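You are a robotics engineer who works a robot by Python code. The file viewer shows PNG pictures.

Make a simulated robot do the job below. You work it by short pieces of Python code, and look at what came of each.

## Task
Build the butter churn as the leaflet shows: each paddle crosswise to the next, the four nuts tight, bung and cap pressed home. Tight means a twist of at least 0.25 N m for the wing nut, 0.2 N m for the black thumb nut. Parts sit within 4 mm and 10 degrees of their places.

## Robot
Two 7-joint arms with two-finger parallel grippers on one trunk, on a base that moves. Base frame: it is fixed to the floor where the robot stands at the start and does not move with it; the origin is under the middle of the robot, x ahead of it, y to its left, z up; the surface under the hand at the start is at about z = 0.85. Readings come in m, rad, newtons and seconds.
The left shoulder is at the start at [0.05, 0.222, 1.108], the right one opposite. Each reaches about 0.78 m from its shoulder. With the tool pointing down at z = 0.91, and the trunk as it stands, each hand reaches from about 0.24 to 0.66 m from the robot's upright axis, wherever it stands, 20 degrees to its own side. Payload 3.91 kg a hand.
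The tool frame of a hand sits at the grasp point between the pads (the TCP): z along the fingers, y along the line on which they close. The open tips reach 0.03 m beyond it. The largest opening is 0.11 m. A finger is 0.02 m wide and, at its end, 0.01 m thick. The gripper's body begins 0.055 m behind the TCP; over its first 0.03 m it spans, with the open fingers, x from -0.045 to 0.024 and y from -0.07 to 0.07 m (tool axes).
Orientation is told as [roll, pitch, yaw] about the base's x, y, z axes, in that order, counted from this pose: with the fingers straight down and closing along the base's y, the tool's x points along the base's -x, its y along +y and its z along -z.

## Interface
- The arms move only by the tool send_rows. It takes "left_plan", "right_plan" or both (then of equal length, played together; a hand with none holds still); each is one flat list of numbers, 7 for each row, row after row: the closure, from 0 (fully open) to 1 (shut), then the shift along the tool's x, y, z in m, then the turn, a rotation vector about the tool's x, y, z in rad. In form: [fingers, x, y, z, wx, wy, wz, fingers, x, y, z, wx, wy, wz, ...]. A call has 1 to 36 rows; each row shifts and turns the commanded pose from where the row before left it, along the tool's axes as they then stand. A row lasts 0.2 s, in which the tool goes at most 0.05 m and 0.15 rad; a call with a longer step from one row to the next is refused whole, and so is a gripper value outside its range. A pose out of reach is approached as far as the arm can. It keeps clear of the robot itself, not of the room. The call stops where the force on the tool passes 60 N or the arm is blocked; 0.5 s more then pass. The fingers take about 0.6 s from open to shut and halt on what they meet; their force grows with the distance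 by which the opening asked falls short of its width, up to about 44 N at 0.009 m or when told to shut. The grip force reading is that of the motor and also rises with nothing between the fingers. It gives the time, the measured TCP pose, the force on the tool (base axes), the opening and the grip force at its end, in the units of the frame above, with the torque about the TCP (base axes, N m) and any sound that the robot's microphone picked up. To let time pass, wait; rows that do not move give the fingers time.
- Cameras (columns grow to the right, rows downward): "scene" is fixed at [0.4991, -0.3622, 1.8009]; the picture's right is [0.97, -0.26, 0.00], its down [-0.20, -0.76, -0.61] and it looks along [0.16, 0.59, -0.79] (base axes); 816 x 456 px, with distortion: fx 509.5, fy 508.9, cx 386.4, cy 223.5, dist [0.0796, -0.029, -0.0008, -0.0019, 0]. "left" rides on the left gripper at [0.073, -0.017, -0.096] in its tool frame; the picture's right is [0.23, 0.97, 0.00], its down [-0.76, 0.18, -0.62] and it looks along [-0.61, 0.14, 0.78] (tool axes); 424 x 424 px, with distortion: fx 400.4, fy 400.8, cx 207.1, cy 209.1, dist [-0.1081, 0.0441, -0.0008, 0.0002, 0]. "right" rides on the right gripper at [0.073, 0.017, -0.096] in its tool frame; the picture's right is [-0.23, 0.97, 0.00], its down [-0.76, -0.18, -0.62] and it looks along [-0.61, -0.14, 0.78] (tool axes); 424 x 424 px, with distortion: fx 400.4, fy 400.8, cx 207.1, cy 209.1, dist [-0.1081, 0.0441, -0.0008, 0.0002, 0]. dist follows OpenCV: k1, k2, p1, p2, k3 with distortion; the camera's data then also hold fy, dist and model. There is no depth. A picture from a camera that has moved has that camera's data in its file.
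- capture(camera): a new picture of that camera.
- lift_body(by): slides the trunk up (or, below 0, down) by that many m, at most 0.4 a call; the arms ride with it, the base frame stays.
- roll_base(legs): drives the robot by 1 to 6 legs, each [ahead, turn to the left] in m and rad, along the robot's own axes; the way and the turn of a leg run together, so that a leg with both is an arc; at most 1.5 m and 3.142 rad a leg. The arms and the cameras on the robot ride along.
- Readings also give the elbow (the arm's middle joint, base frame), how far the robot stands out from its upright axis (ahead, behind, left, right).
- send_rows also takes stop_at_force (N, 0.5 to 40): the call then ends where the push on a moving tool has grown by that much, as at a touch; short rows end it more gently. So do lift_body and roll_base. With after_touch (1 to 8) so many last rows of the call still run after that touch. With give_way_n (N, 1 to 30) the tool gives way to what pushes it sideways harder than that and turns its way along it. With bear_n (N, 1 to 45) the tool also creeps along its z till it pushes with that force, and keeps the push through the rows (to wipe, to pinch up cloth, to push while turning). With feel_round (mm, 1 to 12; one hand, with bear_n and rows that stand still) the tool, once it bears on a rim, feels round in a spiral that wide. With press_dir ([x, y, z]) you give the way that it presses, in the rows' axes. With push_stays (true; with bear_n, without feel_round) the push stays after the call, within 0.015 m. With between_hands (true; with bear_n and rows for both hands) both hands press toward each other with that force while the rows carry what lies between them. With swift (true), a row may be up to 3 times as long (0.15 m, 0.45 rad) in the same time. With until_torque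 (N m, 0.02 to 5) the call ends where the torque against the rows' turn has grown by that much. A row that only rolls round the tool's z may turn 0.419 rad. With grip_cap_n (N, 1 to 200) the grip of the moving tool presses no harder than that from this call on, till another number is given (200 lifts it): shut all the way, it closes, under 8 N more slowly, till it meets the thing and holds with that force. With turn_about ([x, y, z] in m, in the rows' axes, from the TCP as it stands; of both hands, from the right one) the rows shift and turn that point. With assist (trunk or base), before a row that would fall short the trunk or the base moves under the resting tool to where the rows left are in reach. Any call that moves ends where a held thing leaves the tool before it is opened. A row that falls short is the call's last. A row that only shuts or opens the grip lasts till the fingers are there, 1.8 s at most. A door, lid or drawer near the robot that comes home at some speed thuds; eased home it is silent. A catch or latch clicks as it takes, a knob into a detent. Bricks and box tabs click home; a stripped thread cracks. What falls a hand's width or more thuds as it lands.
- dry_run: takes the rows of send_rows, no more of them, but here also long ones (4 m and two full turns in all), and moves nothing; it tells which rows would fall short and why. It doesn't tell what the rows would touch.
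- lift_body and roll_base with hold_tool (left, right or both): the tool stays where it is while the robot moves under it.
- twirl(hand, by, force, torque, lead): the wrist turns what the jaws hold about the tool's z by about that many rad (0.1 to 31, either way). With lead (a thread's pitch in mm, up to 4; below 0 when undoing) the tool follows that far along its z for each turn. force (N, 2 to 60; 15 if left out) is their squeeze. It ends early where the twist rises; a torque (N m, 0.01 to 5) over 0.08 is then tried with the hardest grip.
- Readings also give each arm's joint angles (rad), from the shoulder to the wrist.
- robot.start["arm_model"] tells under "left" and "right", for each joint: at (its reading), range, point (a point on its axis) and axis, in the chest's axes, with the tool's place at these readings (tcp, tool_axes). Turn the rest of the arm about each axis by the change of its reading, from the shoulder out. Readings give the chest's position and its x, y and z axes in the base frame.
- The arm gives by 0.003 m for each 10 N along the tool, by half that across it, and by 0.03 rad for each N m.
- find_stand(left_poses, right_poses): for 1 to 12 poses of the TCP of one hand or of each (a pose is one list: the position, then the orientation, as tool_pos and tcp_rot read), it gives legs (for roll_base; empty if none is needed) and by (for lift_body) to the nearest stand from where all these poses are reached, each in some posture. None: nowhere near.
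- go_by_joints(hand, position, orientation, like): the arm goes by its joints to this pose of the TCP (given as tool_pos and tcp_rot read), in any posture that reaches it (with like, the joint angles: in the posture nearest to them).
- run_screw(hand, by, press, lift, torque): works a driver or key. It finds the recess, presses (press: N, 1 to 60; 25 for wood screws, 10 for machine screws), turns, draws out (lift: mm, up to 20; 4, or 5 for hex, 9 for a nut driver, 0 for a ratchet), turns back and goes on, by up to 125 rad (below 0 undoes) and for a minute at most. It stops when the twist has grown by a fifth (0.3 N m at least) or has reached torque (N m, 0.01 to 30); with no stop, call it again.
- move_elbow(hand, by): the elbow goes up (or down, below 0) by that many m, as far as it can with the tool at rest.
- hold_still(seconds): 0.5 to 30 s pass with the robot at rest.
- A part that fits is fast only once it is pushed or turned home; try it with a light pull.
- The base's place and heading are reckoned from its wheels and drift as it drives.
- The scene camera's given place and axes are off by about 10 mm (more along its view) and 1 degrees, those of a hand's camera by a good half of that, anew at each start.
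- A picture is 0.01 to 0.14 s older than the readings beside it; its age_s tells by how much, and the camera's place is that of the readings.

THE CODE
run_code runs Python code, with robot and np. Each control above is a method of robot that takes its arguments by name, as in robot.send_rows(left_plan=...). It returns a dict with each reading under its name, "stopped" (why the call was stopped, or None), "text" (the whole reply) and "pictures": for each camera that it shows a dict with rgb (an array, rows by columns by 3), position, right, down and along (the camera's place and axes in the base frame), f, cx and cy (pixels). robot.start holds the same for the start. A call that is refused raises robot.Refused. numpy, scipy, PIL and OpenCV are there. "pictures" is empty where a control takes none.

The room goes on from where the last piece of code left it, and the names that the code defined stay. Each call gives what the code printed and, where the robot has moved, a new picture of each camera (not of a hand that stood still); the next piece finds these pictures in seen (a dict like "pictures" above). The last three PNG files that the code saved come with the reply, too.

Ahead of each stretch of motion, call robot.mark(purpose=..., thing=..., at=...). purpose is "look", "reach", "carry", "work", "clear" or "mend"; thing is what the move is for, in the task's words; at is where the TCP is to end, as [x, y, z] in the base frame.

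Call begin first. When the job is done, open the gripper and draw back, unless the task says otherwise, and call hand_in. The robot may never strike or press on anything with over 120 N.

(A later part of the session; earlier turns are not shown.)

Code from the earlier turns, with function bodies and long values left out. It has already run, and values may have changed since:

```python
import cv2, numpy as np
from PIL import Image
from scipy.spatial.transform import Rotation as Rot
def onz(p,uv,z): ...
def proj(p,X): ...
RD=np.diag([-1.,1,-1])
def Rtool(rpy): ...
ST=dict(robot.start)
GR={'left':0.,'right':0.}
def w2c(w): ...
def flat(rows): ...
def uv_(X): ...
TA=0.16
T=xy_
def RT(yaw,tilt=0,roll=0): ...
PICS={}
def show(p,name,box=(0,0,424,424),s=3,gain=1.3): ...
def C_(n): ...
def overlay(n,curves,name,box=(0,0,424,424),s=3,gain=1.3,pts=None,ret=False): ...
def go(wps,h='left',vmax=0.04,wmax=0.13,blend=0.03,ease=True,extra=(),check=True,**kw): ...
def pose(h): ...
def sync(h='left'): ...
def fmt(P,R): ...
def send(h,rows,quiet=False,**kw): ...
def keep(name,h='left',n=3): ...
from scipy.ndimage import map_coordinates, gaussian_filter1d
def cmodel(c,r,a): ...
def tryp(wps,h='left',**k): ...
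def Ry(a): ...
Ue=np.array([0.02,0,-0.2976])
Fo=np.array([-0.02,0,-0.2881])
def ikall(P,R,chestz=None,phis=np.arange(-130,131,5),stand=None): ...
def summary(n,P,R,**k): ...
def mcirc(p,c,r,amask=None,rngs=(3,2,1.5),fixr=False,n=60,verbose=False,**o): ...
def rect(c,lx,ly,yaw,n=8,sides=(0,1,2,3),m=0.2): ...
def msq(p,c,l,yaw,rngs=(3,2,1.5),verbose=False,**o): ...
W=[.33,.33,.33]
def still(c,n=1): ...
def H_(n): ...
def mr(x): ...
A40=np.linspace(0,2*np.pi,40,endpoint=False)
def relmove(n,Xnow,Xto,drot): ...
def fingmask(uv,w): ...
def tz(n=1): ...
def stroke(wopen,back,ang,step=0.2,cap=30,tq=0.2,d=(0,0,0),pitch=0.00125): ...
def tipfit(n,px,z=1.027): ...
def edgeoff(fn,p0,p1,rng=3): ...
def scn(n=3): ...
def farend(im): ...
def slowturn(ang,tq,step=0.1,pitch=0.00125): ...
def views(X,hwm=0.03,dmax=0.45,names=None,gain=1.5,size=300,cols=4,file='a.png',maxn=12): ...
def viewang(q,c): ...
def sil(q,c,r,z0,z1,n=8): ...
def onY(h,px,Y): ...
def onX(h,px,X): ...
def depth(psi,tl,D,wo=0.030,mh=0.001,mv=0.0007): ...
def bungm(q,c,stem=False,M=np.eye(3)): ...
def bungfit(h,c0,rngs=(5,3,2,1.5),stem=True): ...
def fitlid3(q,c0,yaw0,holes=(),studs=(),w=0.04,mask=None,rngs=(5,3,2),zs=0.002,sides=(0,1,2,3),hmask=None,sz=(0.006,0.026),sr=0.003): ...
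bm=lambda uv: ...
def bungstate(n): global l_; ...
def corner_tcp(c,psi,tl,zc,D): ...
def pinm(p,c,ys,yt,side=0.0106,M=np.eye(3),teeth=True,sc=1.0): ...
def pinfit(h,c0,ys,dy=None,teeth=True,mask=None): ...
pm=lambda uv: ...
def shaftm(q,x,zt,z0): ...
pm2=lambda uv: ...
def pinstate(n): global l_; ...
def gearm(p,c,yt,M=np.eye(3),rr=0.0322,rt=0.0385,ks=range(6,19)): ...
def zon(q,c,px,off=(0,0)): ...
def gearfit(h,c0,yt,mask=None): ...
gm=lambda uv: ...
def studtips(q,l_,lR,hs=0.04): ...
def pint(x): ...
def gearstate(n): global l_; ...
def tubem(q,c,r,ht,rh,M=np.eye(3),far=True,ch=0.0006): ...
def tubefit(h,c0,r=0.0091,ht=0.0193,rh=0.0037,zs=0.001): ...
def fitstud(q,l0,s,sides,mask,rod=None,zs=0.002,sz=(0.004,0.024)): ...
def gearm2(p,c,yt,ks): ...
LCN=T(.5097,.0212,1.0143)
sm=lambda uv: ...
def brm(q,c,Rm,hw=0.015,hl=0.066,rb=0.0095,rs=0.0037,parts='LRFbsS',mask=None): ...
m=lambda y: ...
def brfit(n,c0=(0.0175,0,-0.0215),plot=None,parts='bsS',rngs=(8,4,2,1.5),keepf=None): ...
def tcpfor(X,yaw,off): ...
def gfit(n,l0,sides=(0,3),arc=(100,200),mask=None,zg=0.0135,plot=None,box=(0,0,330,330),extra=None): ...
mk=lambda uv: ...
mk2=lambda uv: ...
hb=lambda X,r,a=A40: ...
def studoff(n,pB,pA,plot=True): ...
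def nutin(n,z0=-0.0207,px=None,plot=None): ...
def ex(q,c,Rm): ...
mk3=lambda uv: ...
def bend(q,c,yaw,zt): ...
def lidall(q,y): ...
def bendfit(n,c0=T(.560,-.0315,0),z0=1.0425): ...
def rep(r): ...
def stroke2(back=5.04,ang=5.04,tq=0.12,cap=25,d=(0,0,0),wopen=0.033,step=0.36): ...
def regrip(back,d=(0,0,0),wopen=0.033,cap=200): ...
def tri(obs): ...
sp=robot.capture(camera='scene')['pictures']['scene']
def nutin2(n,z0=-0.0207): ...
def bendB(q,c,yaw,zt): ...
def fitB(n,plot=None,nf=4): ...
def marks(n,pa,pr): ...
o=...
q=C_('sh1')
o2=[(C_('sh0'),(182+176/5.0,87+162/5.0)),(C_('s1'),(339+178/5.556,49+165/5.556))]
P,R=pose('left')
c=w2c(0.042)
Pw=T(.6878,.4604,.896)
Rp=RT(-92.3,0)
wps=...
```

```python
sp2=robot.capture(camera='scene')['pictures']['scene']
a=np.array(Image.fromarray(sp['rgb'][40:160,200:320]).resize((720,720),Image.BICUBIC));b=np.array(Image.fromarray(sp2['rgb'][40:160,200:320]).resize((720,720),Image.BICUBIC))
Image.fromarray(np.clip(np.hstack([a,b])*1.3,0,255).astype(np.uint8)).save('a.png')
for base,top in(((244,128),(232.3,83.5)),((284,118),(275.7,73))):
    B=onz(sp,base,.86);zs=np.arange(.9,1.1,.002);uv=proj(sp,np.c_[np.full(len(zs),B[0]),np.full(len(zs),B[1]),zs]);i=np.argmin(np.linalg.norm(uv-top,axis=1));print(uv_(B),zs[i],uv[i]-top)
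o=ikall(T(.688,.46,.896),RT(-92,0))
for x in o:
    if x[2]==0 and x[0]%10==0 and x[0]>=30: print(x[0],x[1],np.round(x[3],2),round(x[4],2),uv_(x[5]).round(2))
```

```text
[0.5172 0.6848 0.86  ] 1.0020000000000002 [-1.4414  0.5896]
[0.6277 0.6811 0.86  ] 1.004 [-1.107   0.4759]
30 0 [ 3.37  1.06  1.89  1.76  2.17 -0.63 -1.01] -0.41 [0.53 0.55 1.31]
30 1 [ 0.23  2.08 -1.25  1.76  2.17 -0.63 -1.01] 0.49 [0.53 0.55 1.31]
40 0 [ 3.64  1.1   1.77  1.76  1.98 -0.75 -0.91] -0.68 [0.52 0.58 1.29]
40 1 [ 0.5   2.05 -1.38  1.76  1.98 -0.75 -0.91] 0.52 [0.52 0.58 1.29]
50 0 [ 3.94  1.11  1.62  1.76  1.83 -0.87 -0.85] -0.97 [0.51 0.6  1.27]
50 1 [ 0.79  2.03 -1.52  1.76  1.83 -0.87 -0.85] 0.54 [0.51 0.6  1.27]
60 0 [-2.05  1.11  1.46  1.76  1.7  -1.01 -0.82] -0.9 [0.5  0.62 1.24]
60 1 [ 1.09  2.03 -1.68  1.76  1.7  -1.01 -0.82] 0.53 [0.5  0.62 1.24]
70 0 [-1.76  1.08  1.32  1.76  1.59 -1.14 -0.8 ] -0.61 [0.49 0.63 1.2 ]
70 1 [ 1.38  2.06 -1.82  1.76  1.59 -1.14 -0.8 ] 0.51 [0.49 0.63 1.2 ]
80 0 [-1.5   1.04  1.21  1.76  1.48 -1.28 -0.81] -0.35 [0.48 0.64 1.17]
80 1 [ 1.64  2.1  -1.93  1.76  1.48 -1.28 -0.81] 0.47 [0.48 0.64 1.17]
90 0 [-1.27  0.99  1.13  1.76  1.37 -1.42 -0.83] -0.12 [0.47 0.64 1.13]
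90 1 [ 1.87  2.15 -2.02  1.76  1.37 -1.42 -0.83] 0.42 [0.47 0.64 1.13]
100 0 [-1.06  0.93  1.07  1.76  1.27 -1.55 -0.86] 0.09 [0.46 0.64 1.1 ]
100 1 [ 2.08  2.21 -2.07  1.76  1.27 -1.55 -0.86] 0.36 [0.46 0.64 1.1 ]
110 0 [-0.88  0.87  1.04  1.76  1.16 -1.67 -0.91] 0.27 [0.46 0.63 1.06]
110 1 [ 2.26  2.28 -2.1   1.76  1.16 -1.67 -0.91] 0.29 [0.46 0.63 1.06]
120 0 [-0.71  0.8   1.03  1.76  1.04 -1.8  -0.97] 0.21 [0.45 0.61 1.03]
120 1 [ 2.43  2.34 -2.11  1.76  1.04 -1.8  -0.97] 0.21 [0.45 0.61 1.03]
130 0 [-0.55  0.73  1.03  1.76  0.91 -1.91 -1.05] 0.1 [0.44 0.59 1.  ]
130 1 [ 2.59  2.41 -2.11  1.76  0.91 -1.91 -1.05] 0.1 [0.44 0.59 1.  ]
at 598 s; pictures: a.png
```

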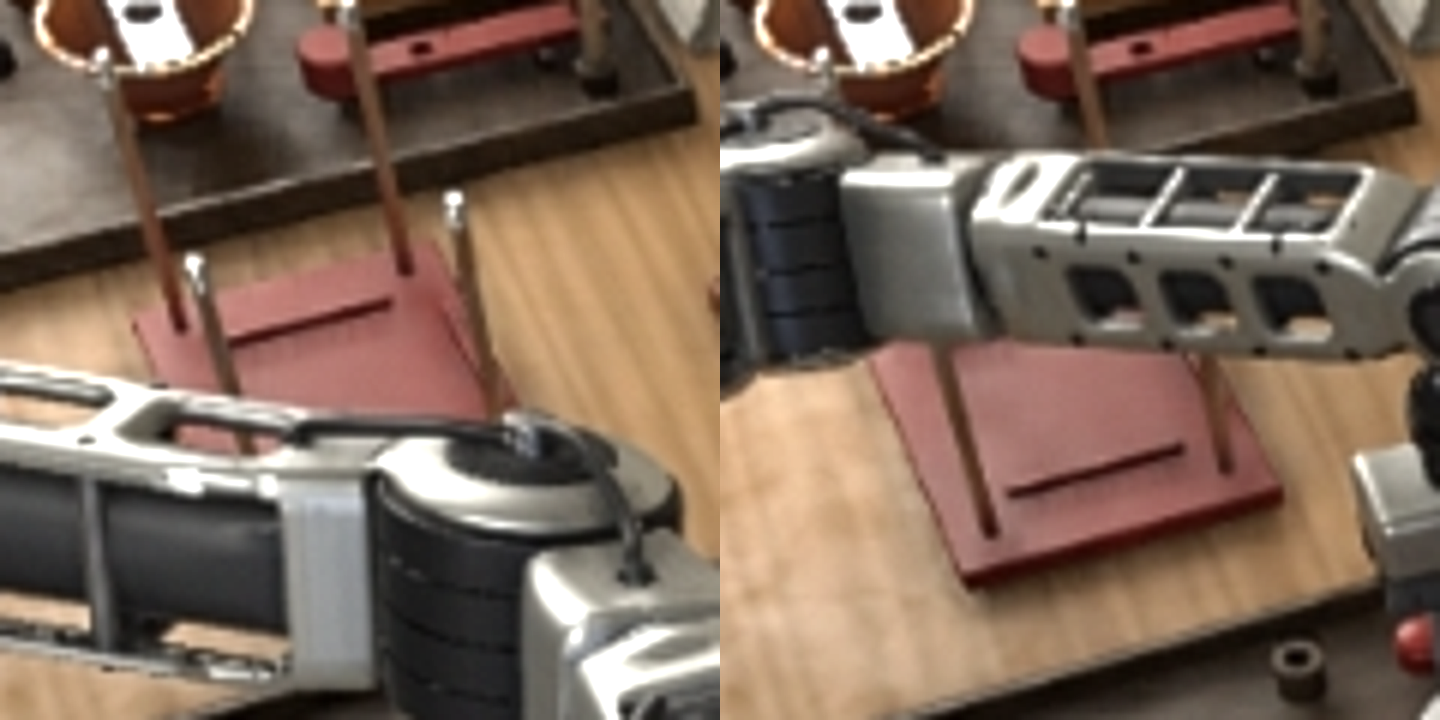

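```python
q=C_('wa')
for z in(.8725,.8745,.8765):
    cs,l,yw,pts=msq(q,onz(q,(218,125.5),z),0.0105,TA-np.radians(2.3),wts=W,pol=1,minG=3);print(z,uv_(cs),round(l,4),np.degrees(yw-TA).round(2))
for z in(.8605,.8625,.8645,.8665):
    cd,rd,_=mcirc(q,onz(q,(218,105),z),0.0495,amask=lambda uv,a:fingmask(uv,0.042)&(uv[:,1]>50)&~((uv[:,0]>165)&(uv[:,0]<228)),minG=2,rngs=(10,5,3,2));print('disc',uv_(cd),round(rd,4))
print('tcp',uv_(q['tP']));print(robot.dry_run(left_plan=flat([[GR['left'],0,0,0.02,0,0,0]])))
```

```text
0.8725 [0.6901 0.46   0.8725] 0.0108 -2.44
0.8745 [0.6898 0.461  0.8745] 0.0106 -2.44
0.8765 [0.6896 0.462  0.8765] 0.0105 -2.44
disc [0.6905 0.4585 0.8605] 0.0502
disc [0.6902 0.4594 0.8625] 0.0495
disc [0.69   0.4603 0.8645] 0.0488
disc [0.6898 0.4612 0.8665] 0.0482
tcp [0.6914 0.4576 0.9211]
{'stopped': None, 'text': 'every row is in reach', 'every row is in reach': '', 'pictures': {}}
at 598 s; pictures: scene
```

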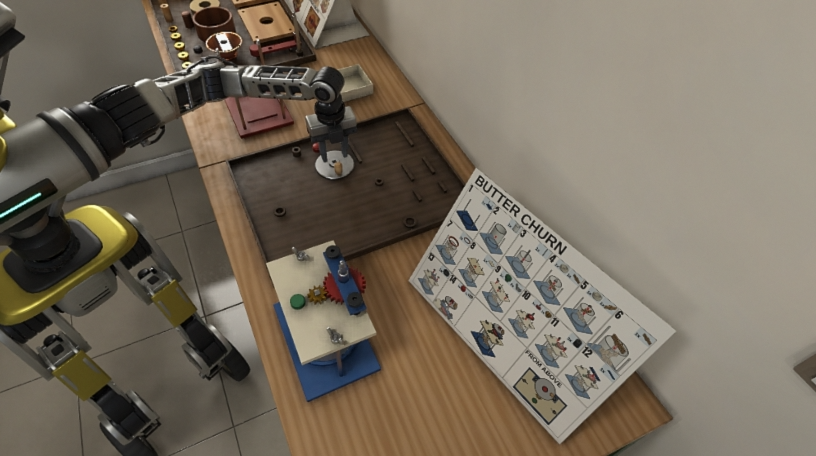

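```python
Pn,Rn=relmove('wa',q['tP'],T(.6901,.4598,.895),[0,0,np.radians(0.3)]);print(fmt(Pn,Rn))
r=go([(Pn,Rn,w2c(0.038))],stop_at_force=4)
keep('wb');show(PICS['wb'],'a.png',s=2.5,gain=1.2)
def whin(n,zh=-0.0225,zd=-0.0315,plot=None,w=0.038,px=None):
    h=H_(n);c0=[0,0,zh] if px is None else onz(h,px,zh)
    cs,l,yw,pts=msq(h,c0,0.0107,0,wts=W,pol=1,minG=2,rngs=(8,4,2,1.5));print('square',cs.round(4),round(l,4),np.degrees(yw).round(2))
    am=lambda uv,a:fingmask(uv,w)&~((uv[:,0]>150)&(uv[:,0]<240)&(uv[:,1]>180))
    cd,rd,p2=mcirc(h,[cs[0],cs[1],zd],0.0495,amask=am,minG=2,rngs=(8,5,3,2));print('disc',cd.round(4),round(rd,4))
    if plot: overlay(h,[rect(cs,l,l,yw)[0],cmodel(cd,rd,A40)[0]],plot,s=2.5,gain=1.2,pts=p2)
    return cs,yw,cd,rd
_=whin('wb')
```

```text
[0.6865 0.4626 0.8959] roll 0.00 tilt -0.00 yaw -92.00
t=599.3 left F [0.9 1.3 2.2] T [ 0.04  0.   -0.01] w 0.0374 gf 0.0 elb [0.46 0.63 1.06] q [-0.855, 0.86, 1.031, 1.747, 1.138, -1.688, -0.93] chest z 1.1865 stopped: None
   cmd  [0.6865 0.4626 0.8959] roll 0.00 tilt -0.00 yaw -92.00
   read [0.689  0.462  0.8963] roll 0.06 tilt -0.40 yaw -92.36
   cam  [0.69   0.461  0.8953] roll 0.04 tilt -0.22 yaw -92.37
square [ 0.0007  0.0006 -0.0225] 0.0107 0.16
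disc [ 0.0014  0.0007 -0.0315] 0.0488
at 599 s; pictures: scene, left, a.png
```

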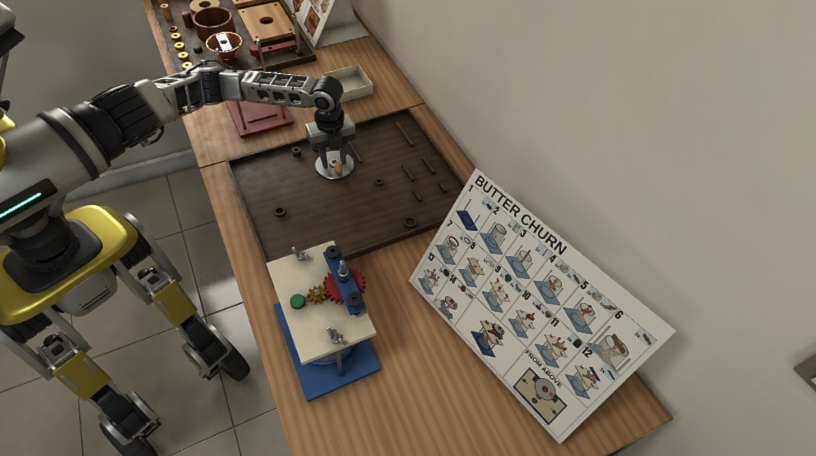

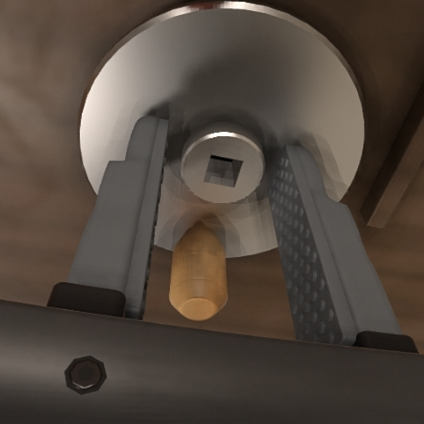

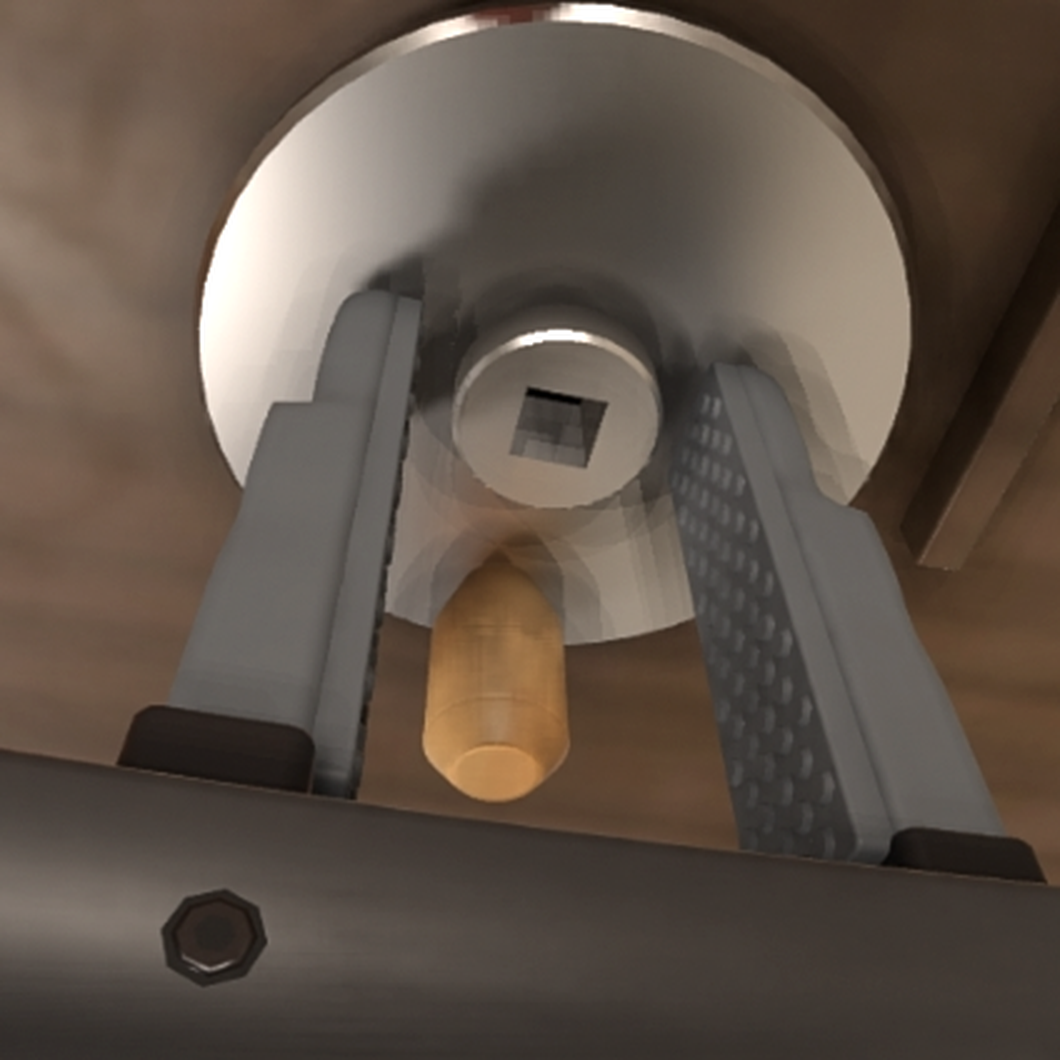

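```python
r=send('left',[[1.0,0,0,-0.0004,0,0,0]],grip_cap_n=200)
keep('wc');show(PICS['wc'],'a.png',s=2.5,gain=1.2)
for zh,zd in((-0.0205,-0.0305),(-0.0215,-0.0315),(-0.0225,-0.0325)): _=whin('wc',zh,zd,w=0.027)
# the axle's square, from the close pictures at the near stud
def sqfit(n,z=1.0838):
    q=C_(n);return q
for n,ps in(('me',[(120.8,14.2),(142.8,52),(88,37)]),('mf',[(121,9),(145,47.5),(86.5,32.5)]),('md',[(149,1.5),(169.5,36)]),('be',[(196,224.8),(226,227.8),(192.7,245.5)])):
    q=C_(n);X=[uv_(onz(q,p,1.0838)) for p in ps];print(n,X,[np.degrees(np.arctan2(*(x-X[0])[1::-1])).round(1) for x in X[1:]])
show(PICS['me'],'b.png',box=(70,0,180,90),s=9,gain=1.2)
```

```text
t=600.1 left F [-0.1 -1.3  0.3] T [-0.01 -0.09 -0.02] w 0.0269 gf 43.6 elb [0.46 0.63 1.06] q [-0.855, 0.86, 1.033, 1.747, 1.138, -1.688, -0.93] chest z 1.1864 stopped: None
square [-0.0006 -0.0004 -0.0205] 0.0105 0.07
disc [ 0.0007 -0.     -0.0305] 0.0484
square [ 0.0001 -0.0002 -0.0215] 0.0106 0.07
disc [-0.0003 -0.0002 -0.0315] 0.0491
square [ 0.0007  0.     -0.0225] 0.0107 0.07
disc [ 0.0003 -0.     -0.0325] 0.0496
me [array([0.5552, 0.0174, 1.0838]), array([0.5553, 0.0267, 1.0838]), array([0.5645, 0.018 , 1.0838])] [np.float64(89.1), np.float64(3.4)]
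mf [array([0.5551, 0.0183, 1.0838]), array([0.5549, 0.0272, 1.0838]), array([0.5642, 0.0187, 1.0838])] [np.float64(91.2), np.float64(2.8)]
md [array([0.5543, 0.0184, 1.0838]), array([0.554 , 0.0275, 1.0838])] [np.float64(91.8)]
be [array([0.5561, 0.0269, 1.0838]), array([0.5657, 0.028 , 1.0838]), array([0.557 , 0.0178, 1.0838])] [np.float64(6.2), np.float64(-84.3)]
at 600 s; pictures: scene, left, a.png, b.png
```

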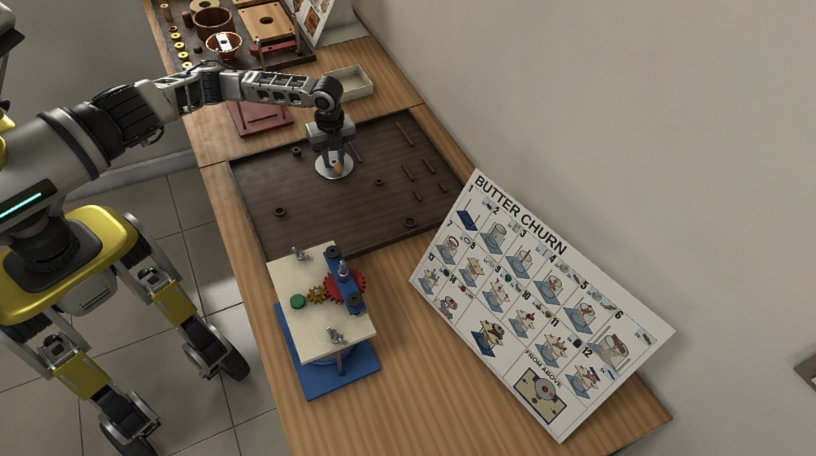

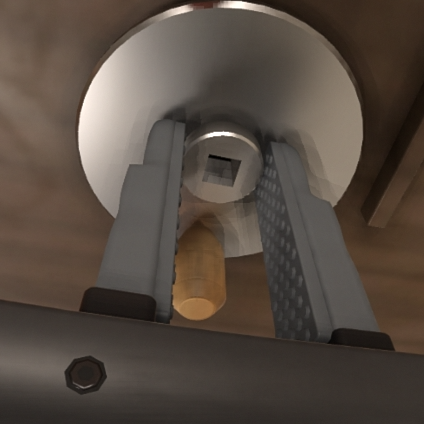

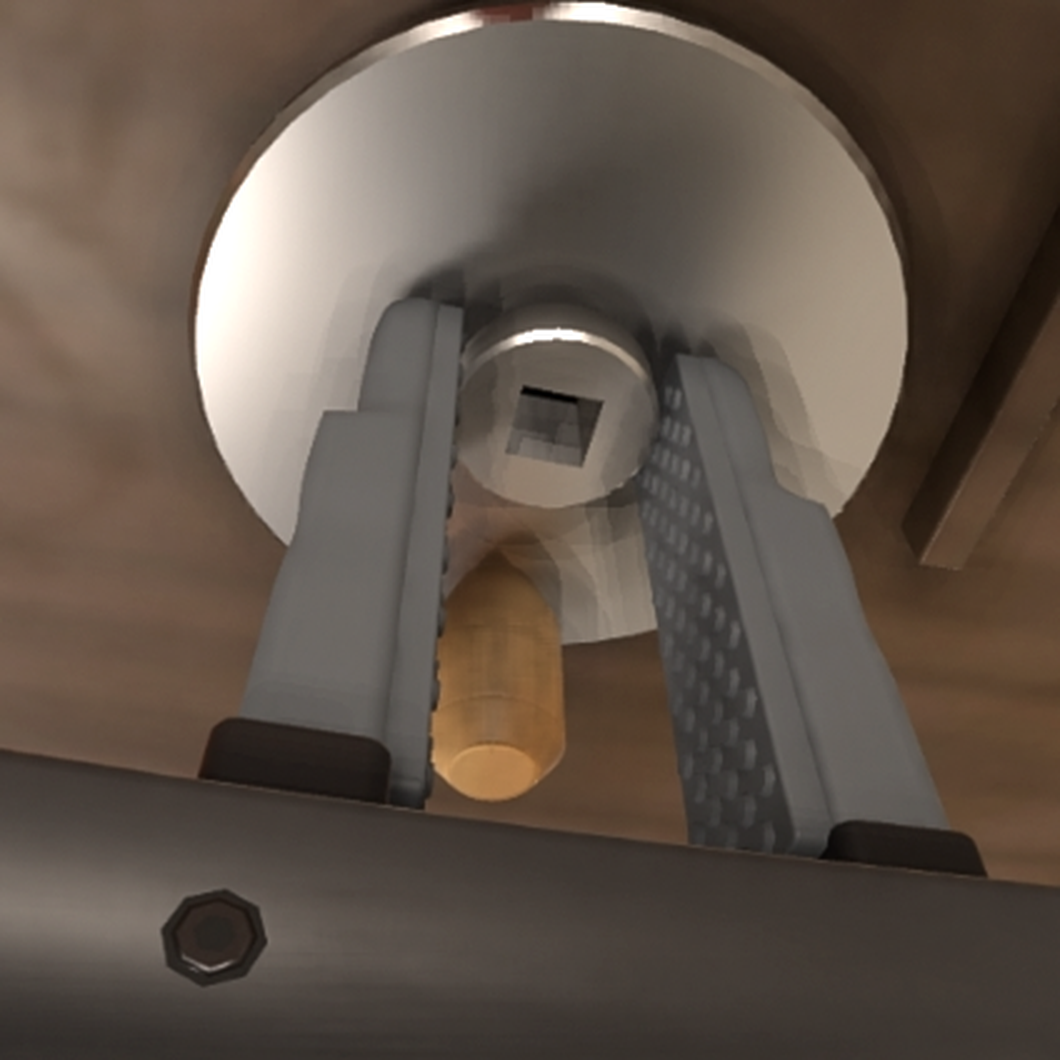

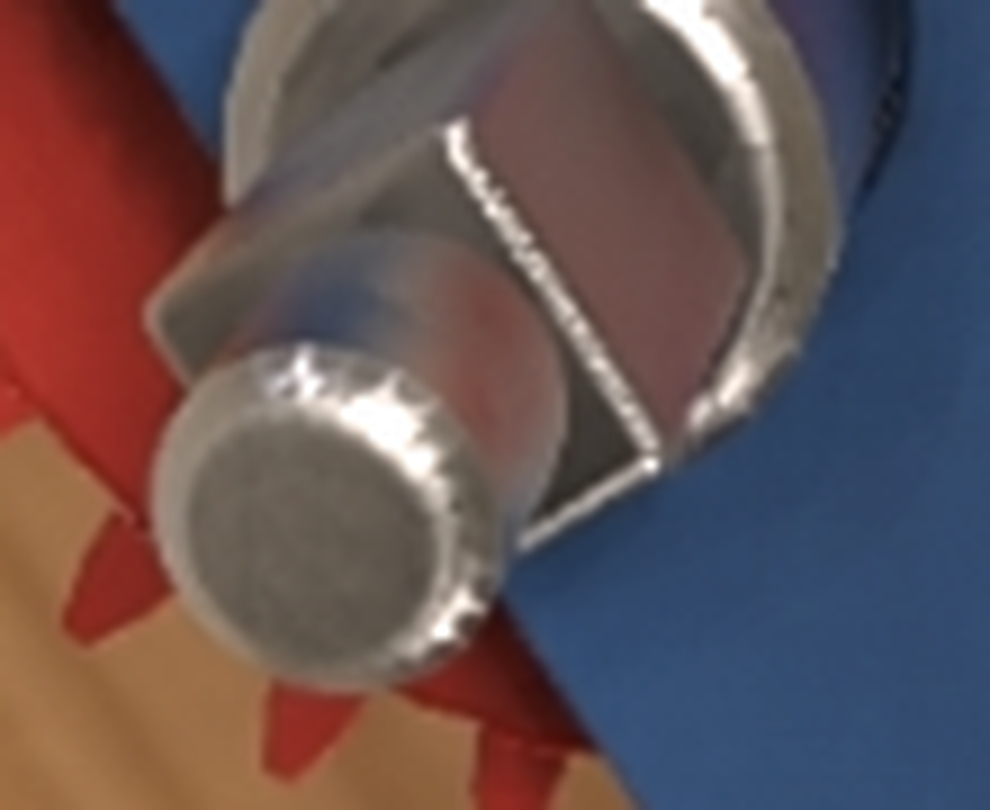

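```python
def ridge(n,p0,p1,z=1.0836,rng=2.5):
    q=C_(n);im=q['rgb'].astype(float).mean(2);p0,p1=np.array(p0,float),np.array(p1,float);t=(p1-p0)/np.linalg.norm(p1-p0);nn=np.array([-t[1],t[0]]);ss=np.arange(-rng,rng+.01,.2);pts=[]
    for a in np.linspace(.1,.9,25):
        Q=p0+a*(p1-p0)+ss[:,None]*nn;v=map_coordinates(im,[Q[:,1],Q[:,0]],order=1);w=np.clip(v-(v.max()+v.min())/2,0,None);pts.append((Q*w[:,None]).sum(0)/w.sum())
    X=np.array([uv_(onz(q,p,z)) if False else onz(q,p,z) for p in pts]);d=np.linalg.svd(X-X.mean(0))[2][0];an=(np.degrees(np.arctan2(d[1],d[0])-TA)+45)%90-45
    print(n,'edge angle',an.round(2),'mid',uv_(X.mean(0)))
ridge('md',(149,1.5),(169.5,36));ridge('me',(120.3,15),(142.5,51));ridge('mf',(121,9),(145,47.5))
ridge('mg',(371,88),(402,59.5));ridge('mi',(378,99.5),(411,69.5));ridge('be',(196,224.8),(226,227.8));ridge('bi',(198.5,293),(231,296))
show(PICS['mi'],'a.png',box=(320,20,424,150),s=8,gain=1.0)
```

```text
md edge angle 2.54 mid [0.5542 0.0229 1.0836]
me edge angle 2.83 mid [0.5554 0.0219 1.0836]
mf edge angle 2.9 mid [0.555  0.0227 1.0836]
mg edge angle 0.82 mid [0.5621 0.0225 1.0836]
mi edge angle -0.12 mid [0.562  0.021  1.0836]
be edge angle 4.74 mid [0.5609 0.0272 1.0836]
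bi edge angle 4.55 mid [0.5609 0.0252 1.0836]
at 600 s; pictures: a.png
```

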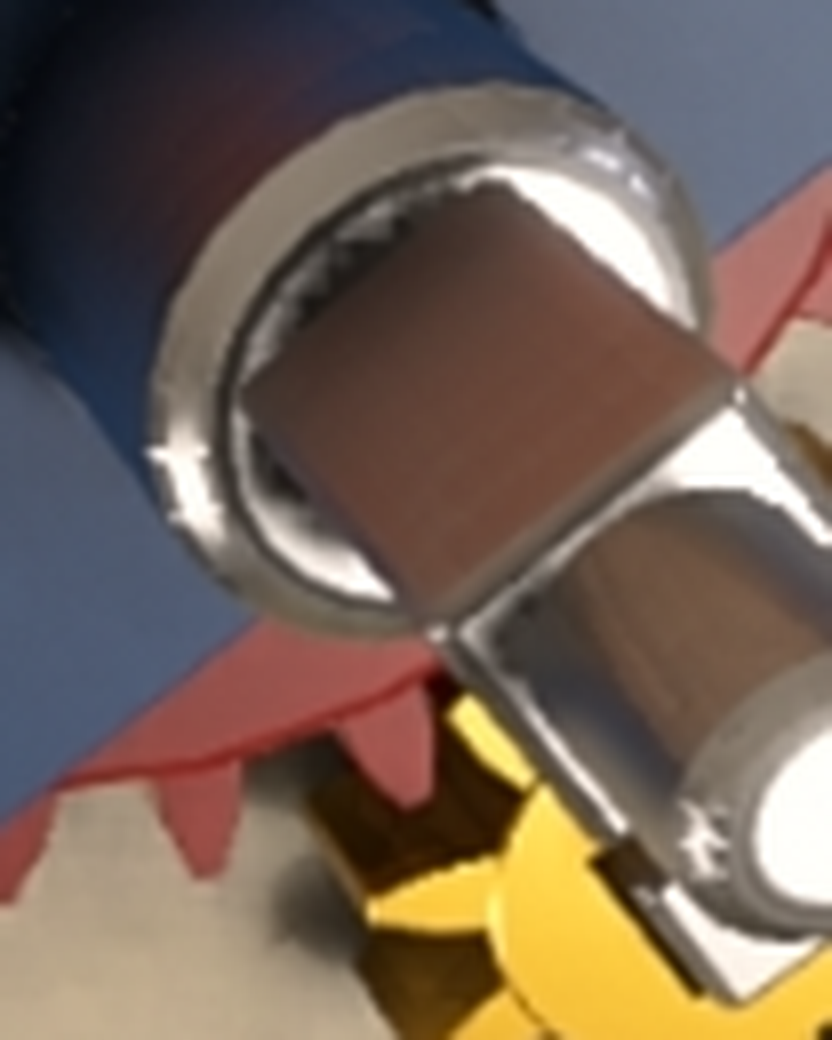

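```python
sync();P,R=pose('left');WB=np.array([0.0001,-0.0001,-0.0395])
Rt=RT(-87,0);Pt=tcpfor(T(.5608,.0218,1.103),-87,WB)
wps=[(P+[0,0,.045],R,1.0),(T(.69,.36,.955),RT(-91,0),1.0),(T(.68,.24,.98),RT(-90,0),1.0),(T(.63,.17,1.10),RT(-88,0),1.0),(T(.58,.07,1.162),Rt,1.0),(Pt+[0,0,.016],Rt,1.0),(Pt,Rt,1.0)]
if tryp(wps,vmax=0.035):
    robot.mark(purpose='carry',thing='crank wheel',at=(Pt-[0,0,0.039]).tolist())
    go(wps,vmax=0.035)
    keep('wd');show(PICS['wd'],'a.png',s=2.5,gain=1.1)
```

```text
19 every row is in reach
t=604.4 left F [-0.6  0.3 -2. ] T [-0.01  0.    0.01] w 0.0269 gf 44.0 elb [0.54 0.32 1.34] q [-0.841, 2.468, 0.846, 1.328, 2.159, -1.513, 0.028] chest z 1.1865 stopped: None
   cmd  [0.5609 0.0219 1.1425] roll 0.00 tilt -0.00 yaw -87.00
   read [0.5624 0.0247 1.144 ] roll -0.29 tilt 0.29 yaw -87.03
   cam  [0.5611 0.023  1.1456] roll -0.26 tilt 0.35 yaw -87.02
at 604 s; pictures: scene, left, a.png
```

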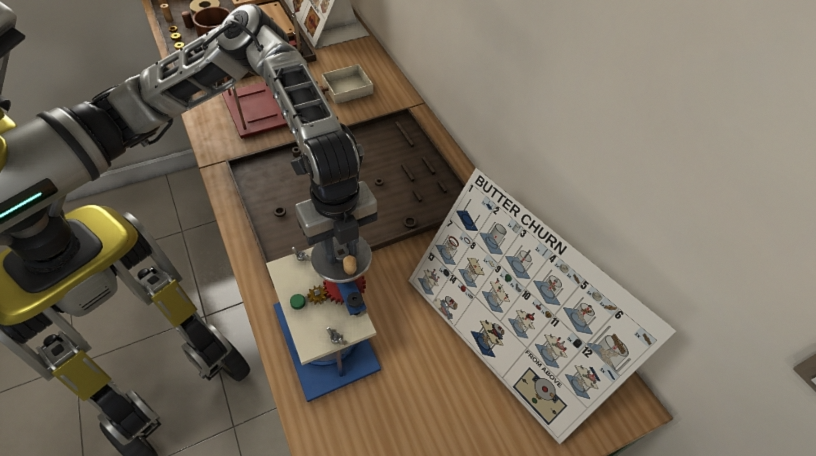

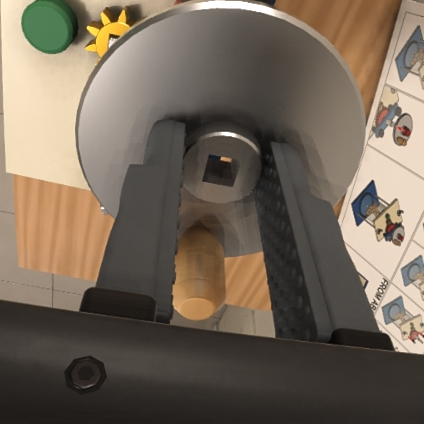

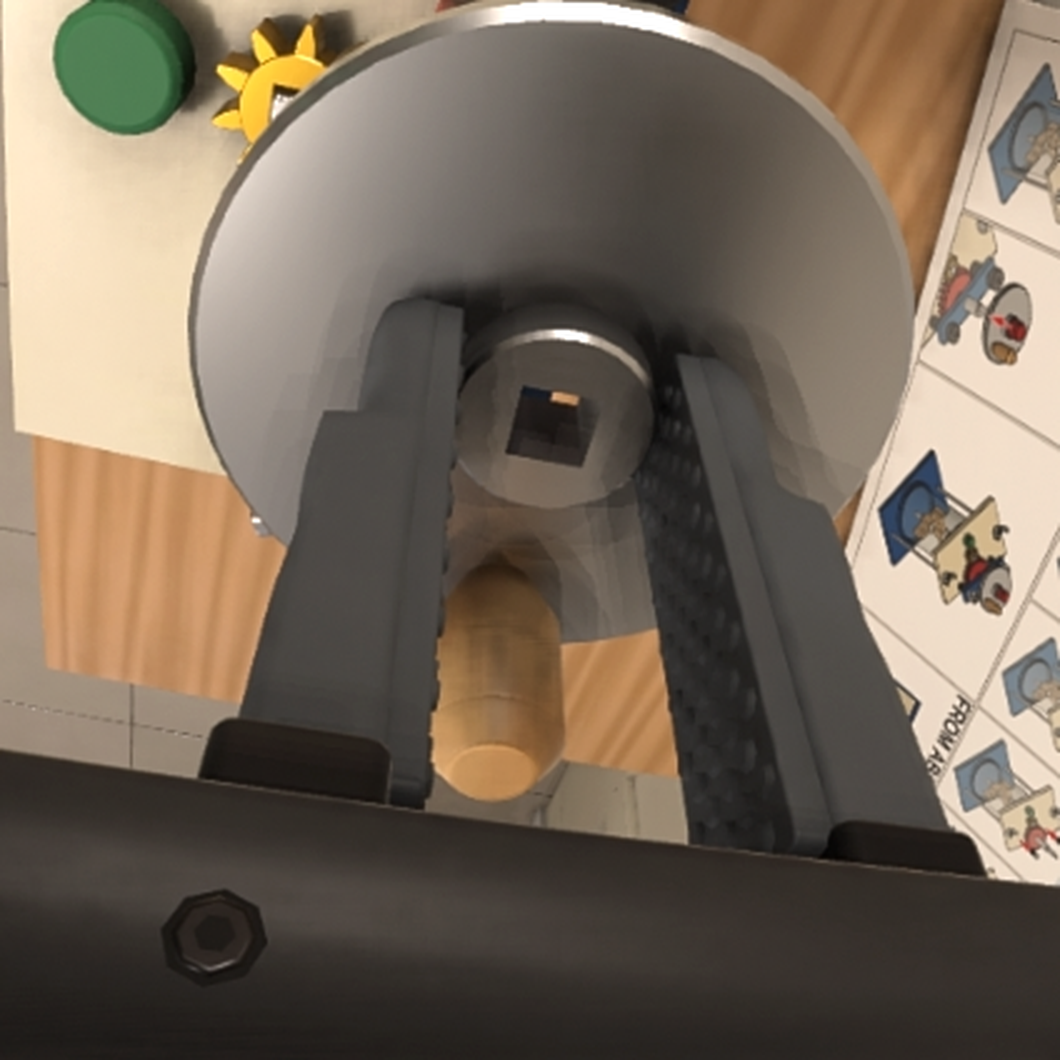

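```python
def outw(uv):
    h=H_('wd');X=onz(h,uv,-0.035).reshape(-1,3);return (np.linalg.norm(X[:,:2],axis=1)>0.0525)&(uv[:,0]>1.5)&(uv[:,1]>1.5)&(uv[:,0]<200)
# bung and pinion offsets on the lid, from the earlier picture of the same view
qb=C_('bc');lb,Rlb=gfit('bc',LCN,mask=mk)
cbg,rbg,_=mcirc(qb,onz(qb,(38.5,70),1.028),0.0115,wts=[1,0,0],pol=1,minG=3,amask=lambda uv,a:(uv[:,0]<45)&(uv[:,1]>55),rngs=(5,3,2));print('bung bc',uv_(cbg),rbg)
cpn,rpn,_=mcirc(qb,onz(qb,(110.5,84),1.028),0.0113,wts=[1,1,-1],pol=-1,minG=1.5)
ob=Rlb.T@(cbg-lb);op=Rlb.T@(cpn-lb);print(ob.round(4),op.round(4))
def exw(q,c,Rm): return [(*cmodel(c+Rm@op,rpn,A40),dict(wts=[1,1,-1],pol=-1,minG=1.5)),(*cmodel(c+Rm@ob,rbg,np.radians(np.linspace(160,290,20))+TA),dict(wts=[1,0,0],pol=1,minG=3))]
l1,Rl=gfit('wd',LCN,mask=outw,extra=exw,plot='a.png',box=(0,0,300,230))
q=C_('wd');print('hole',uv_(q['tP']+q['tR']@RD@WB));_=whin('wd',-0.0215,-0.0315,w=0.027)
print('bridge +u edge',uv_(onz(q,(275.5,3),1.0425)),uv_(onz(q,(220.7,158.5),1.0425)))
```

```text
fit n=39 med|e|=0.07
lid [0.5082 0.0223 1.0143] -89.41 axle [0.5592 0.0228 1.0143]
bung bc [0.4729 0.0218 1.028 ] 0.012635511165575907
[ 0.0001 -0.0353  0.0137] [0.0001 0.0005 0.0137]
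   fit n=92 med|e|=0.09
lid [0.5092 0.0212 1.0153] -89.28 axle [0.5602 0.0219 1.0153]
hole [0.5608 0.0227 1.1061]
square [ 0.0001 -0.0002 -0.0215] 0.0106 0.25
disc [ 0.0004 -0.0001 -0.0315] 0.0497
bridge +u edge [0.5755 0.0633 1.0425] [ 0.5759 -0.0202  1.0425]
at 604 s; pictures: a.png
```

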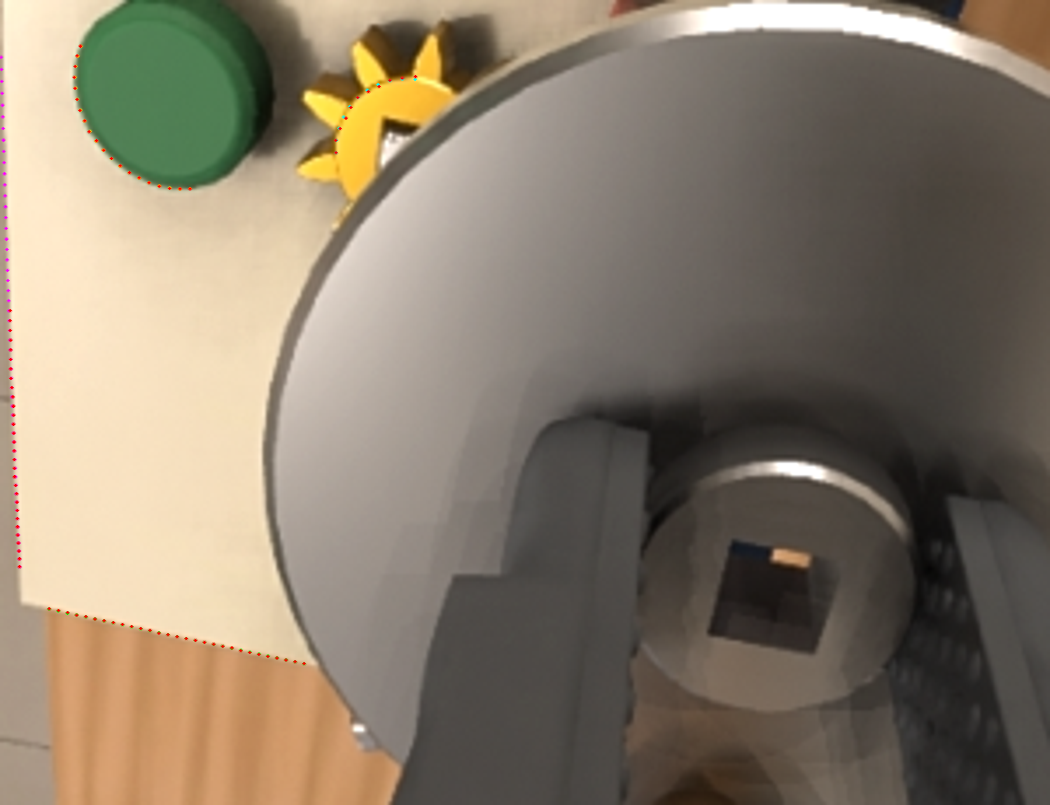

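```python
P,R=pose('left');d=T(-0.0003,-0.0007,0)
go([(P+d-[0,0,0.006],R,1.0,0.003),(P+d-[0,0,0.045],R,1.0,0.003)],blend=0.001,ease=False,stop_at_force=3.5)
keep('we');show(PICS['we'],'a.png',s=2.5,gain=1.2)
q=C_('we');print('hole',uv_(q['tP']+q['tR']@RD@WB));_=whin('we',-0.0215,-0.0315,w=0.027)
```

```text
t=608.0 left F [ 2.3 -1.3 -2.8] T [-0.01 -0.07  0.03] w 0.0269 gf 44.5 elb [0.54 0.31 1.33] q [-0.888, 2.449, 0.82, 1.393, 2.124, -1.421, 0.058] chest z 1.1865 stopped: stopped in row 16 (left hand): the force on the tool changed by as much as was asked; the commanded pose now lies on the row's line, as far along as the tool got
    stopped in row 16 (left hand): the force on the tool changed by as much as was asked; the commanded pose now lies on the row's line, as far along as the tool got
   cmd  [0.5603 0.0236 1.105 ] roll -0.06 tilt 0.32 yaw -87.13
   read [0.5611 0.0247 1.1047] roll -0.11 tilt 0.34 yaw -87.15
   cam  [0.5595 0.0225 1.1054] roll 0.00 tilt 0.29 yaw -87.11
hole [0.5595 0.0222 1.0659]
square [ 0.0013 -0.0001 -0.0215] 0.0108 0.76
disc [ 0.0004 -0.0001 -0.0315] 0.0496
at 608 s; pictures: scene, left, a.png
```

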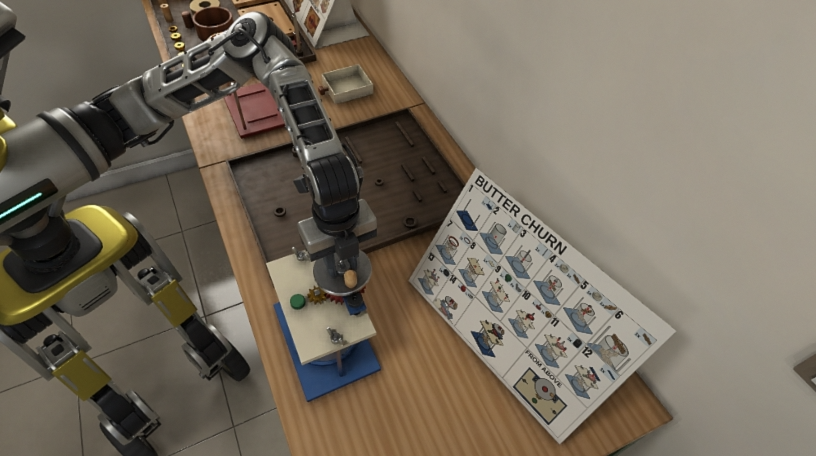

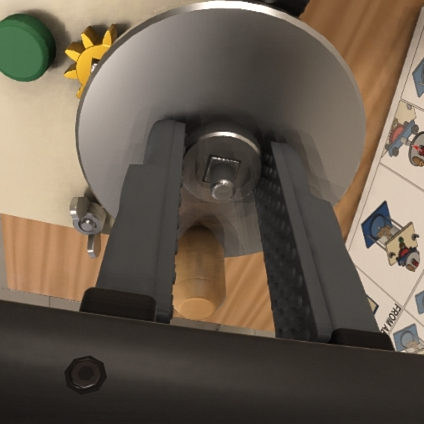

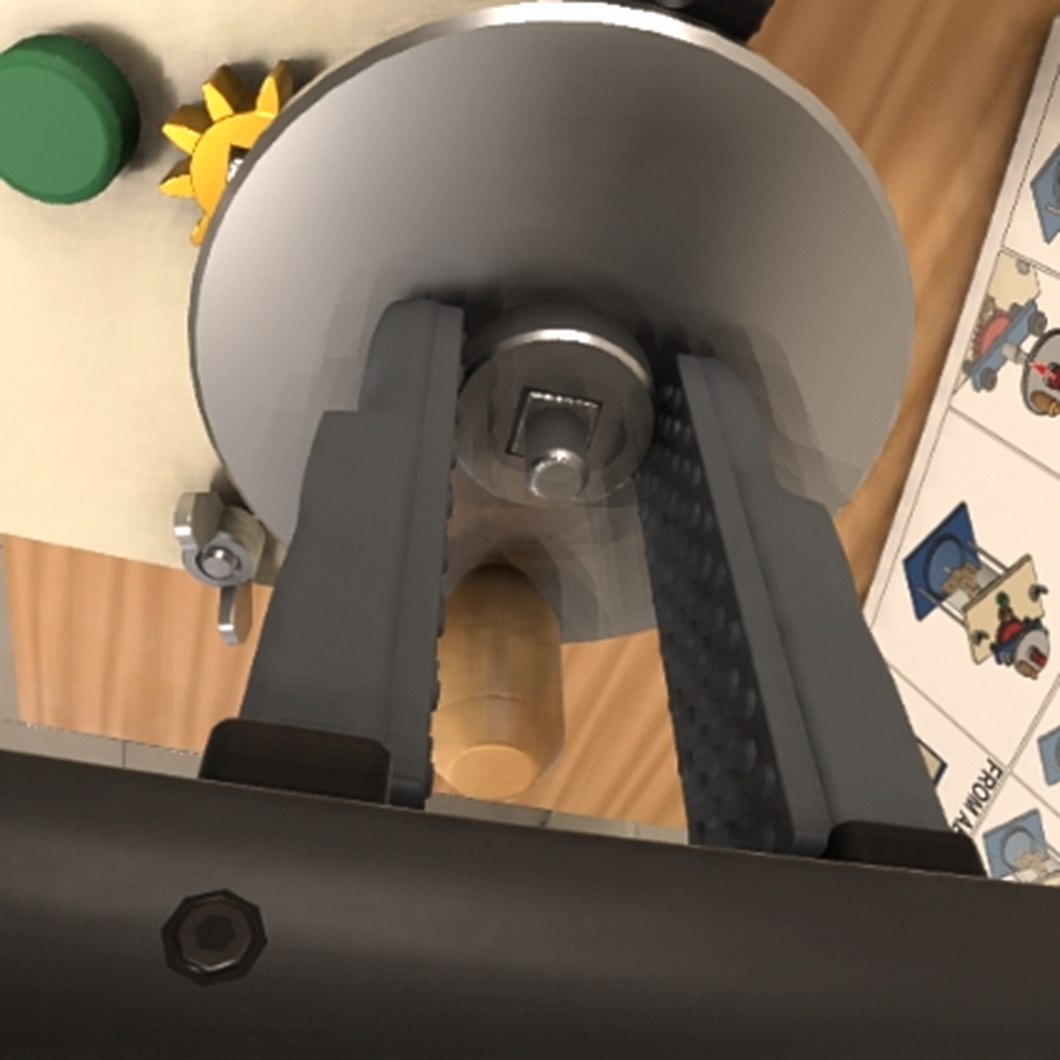

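```python
def fk(q):
    c=np.array(ST['chest position'],float);Cc=np.array(ST['chest axes']).T;S=np.array([0.05,0.2222,0])
    R1=Rot.from_euler('YXZ',[-q[0],q[1],q[2]]).as_matrix();E=S+R1@Ue;R4=R1@Ry(-q[3]);Wr=E+R4@Fo
    Rt=R4@Rot.from_euler('ZYZ',[q[4],-q[5],q[6]]).as_matrix()@RD
    return Cc@(Wr+Rt[:,2]*0.19)+c,Cc@Rt,Cc@E+c
qn=ST['left_joint angles'];Pf,Rf,Ef=fk(qn);print(fmt(Pf,Rf),uv_(Ef))
def sol(P,R,phi,sb): return [x for x in ikall(P,R,phis=[phi]) if x[1]==sb and x[2]==0][0][3]
for start,phi0 in((T(.60,.13,1.16),60),):
  for yw,phi1 in((-60,30),(-60,45),(0,40)):
    qa=sol(start,RT(-80,0),phi0,1);qb_=sol(T(.667,.534,.96),RT(yw,0),phi1,1);print(qa.round(2),qb_.round(2))
    for t in np.linspace(0,1,7):
        Pf,Rf,Ef=fk(qa+t*(qb_-qa));print('  ',fmt(Pf,Rf),uv_(Ef).round(2))
o=ikall(T(.667,.534,.892),RT(-90,0))
for x in o:
    if x[2]==0 and x[0]%10==0 and x[0]>=90 and x[1]==0: print(x[0],x[1],np.round(x[3],2),round(x[4],2),uv_(x[5]).round(2))
```

```text
[0.5604 0.0237 1.1046] roll -0.07 tilt 0.22 yaw -87.09 [0.5456 0.3111 1.3261]
[-0.43  2.28  0.46  1.59  2.2  -1.49  0.03] [ 0.46  2.32 -1.49  1.82  2.29 -0.73 -0.73]
   [0.6  0.13 1.16] roll 0.00 tilt -0.00 yaw -80.00 [0.54 0.41 1.36]
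   [0.6431 0.1762 1.1313] roll 2.11 tilt -0.75 yaw -77.81 [0.53 0.44 1.37]
   [0.6802 0.2369 1.1034] roll 3.35 tilt -1.09 yaw -74.94 [0.52 0.46 1.38]
   [0.7052 0.3086 1.0742] roll 3.74 tilt -1.05 yaw -71.55 [0.51 0.49 1.38]
   [0.7132 0.3863 1.0412] roll 3.29 tilt -0.73 yaw -67.82 [0.5  0.52 1.38]
   [0.7008 0.4637 1.0031] roll 2.03 tilt -0.31 yaw -63.92 [0.49 0.55 1.37]
   [0.667 0.534 0.96 ] roll 0.00 tilt 0.00 yaw -60.00 [0.47 0.58 1.36]
[-0.43  2.28  0.46  1.59  2.2  -1.49  0.03] [ 0.76  2.31 -1.54  1.82  2.03 -0.9  -0.57]
   [0.6  0.13 1.16] roll 0.00 tilt -0.00 yaw -80.00 [0.54 0.41 1.36]
   [0.6516 0.1844 1.1471] roll 5.02 tilt -0.16 yaw -76.28 [0.53 0.45 1.37]
   [0.6938 0.2536 1.1313] roll 8.17 tilt -0.27 yaw -72.26 [0.52 0.48 1.38]
   [0.7196 0.332  1.1073] roll 9.25 tilt -0.35 yaw -68.26 [0.5  0.52 1.38]
   [0.7246 0.4111 1.0711] roll 8.19 tilt -0.40 yaw -64.66 [0.48 0.56 1.37]
   [0.7068 0.4815 1.0211] roll 5.05 tilt -0.34 yaw -61.80 [0.47 0.59 1.35]
   [0.667 0.534 0.96 ] roll -0.00 tilt -0.00 yaw -60.00 [0.45 0.62 1.32]
[-0.43  2.28  0.46  1.59  2.2  -1.49  0.03] [ 0.66  2.32 -1.52  1.82  2.11 -0.84  0.43]
   [0.6  0.13 1.16] roll 0.00 tilt -0.00 yaw -80.00 [0.54 0.41 1.36]
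   [0.6491 0.1816 1.1418] roll 4.13 tilt 0.38 yaw -66.76 [0.53 0.44 1.37]
   [0.6899 0.2478 1.122 ] roll 6.50 tilt 1.78 yaw -53.22 [0.52 0.48 1.38]
   [0.7157 0.3238 1.0963] roll 6.90 tilt 3.27 yaw -39.56 [0.5  0.51 1.38]
   [0.7216 0.4025 1.0613] roll 5.54 tilt 3.91 yaw -25.94 [0.49 0.55 1.37]
   [0.7054 0.4753 1.0154] roll 2.97 tilt 2.96 yaw -12.62 [0.47 0.58 1.36]
   [0.667 0.534 0.96 ] roll 0.00 tilt -0.00 yaw 0.00 [0.46 0.61 1.33]
90 0 [-1.33  0.79  1.2   1.77  1.36 -1.41 -0.99] -0.18 [0.42 0.67 1.13]
100 0 [-1.16  0.74  1.19  1.77  1.26 -1.54 -1.02] -0.01 [0.41 0.67 1.1 ]
110 0 [-0.99  0.69  1.19  1.77  1.15 -1.67 -1.07] 0.16 [0.41 0.66 1.06]
120 0 [-0.83  0.65  1.21  1.77  1.03 -1.79 -1.13] 0.22 [0.4  0.64 1.03]
130 0 [-0.68  0.6   1.23  1.77  0.9  -1.9  -1.22] 0.1 [0.4  0.62 1.  ]
at 608 s; pictures: none, as the robot has not moved
```

```python
P,R=pose('left');c=w2c(0.04)
Pc=T(.667,.534,.925);Rc=RT(-100,0);ql=sol(Pc,Rc,32,1)
P1=P+T(0,0.012,0.042);qa=sol(P1,R,65,1);print(qa.round(2),ql.round(2))
for t in np.linspace(0,1,9):
    Pf,Rf,Ef=fk(qa+t*(ql-qa));print('  ',fmt(Pf,Rf),uv_(Ef).round(2))
def rpy(R): return Rot.from_matrix(R@RD.T).as_euler('xyz').tolist()
print(np.abs(Rtool(rpy(Rc))-Rc).max());tryp([(P+[0,0,.025],R,c),(P1,R,c)])
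```

```text
[-0.84  2.41  0.9   1.38  2.11 -1.55  0.06] [ 0.54  2.24 -1.56  1.8   2.18 -0.69 -1.35]
   [0.5603 0.0356 1.147 ] roll -0.06 tilt 0.32 yaw -87.13 [0.55 0.33 1.33]
   [0.6147 0.0753 1.1372] roll 5.76 tilt -0.85 yaw -89.66 [0.54 0.35 1.35]
   [0.6674 0.13   1.128 ] roll 9.64 tilt -2.63 yaw -91.28 [0.54 0.39 1.37]
   [0.7112 0.1977 1.1156] roll 11.56 tilt -4.38 yaw -92.33 [0.53 0.42 1.38]
   [0.7405 0.2739 1.0962] roll 11.64 tilt -5.62 yaw -93.19 [0.52 0.46 1.38]
   [0.7514 0.3523 1.067 ] roll 10.13 tilt -5.99 yaw -94.22 [0.51 0.5  1.38]
   [0.7422 0.4258 1.0273] roll 7.40 tilt -5.24 yaw -95.66 [0.5  0.53 1.37]
   [0.7134 0.488  0.9786] roll 3.87 tilt -3.25 yaw -97.59 [0.49 0.56 1.35]
   [0.667 0.534 0.925] roll -0.00 tilt 0.00 yaw -100.00 [0.48 0.59 1.33]
6.106226635438361e-16
2 every row is in reach
at 608 s; pictures: scene
```

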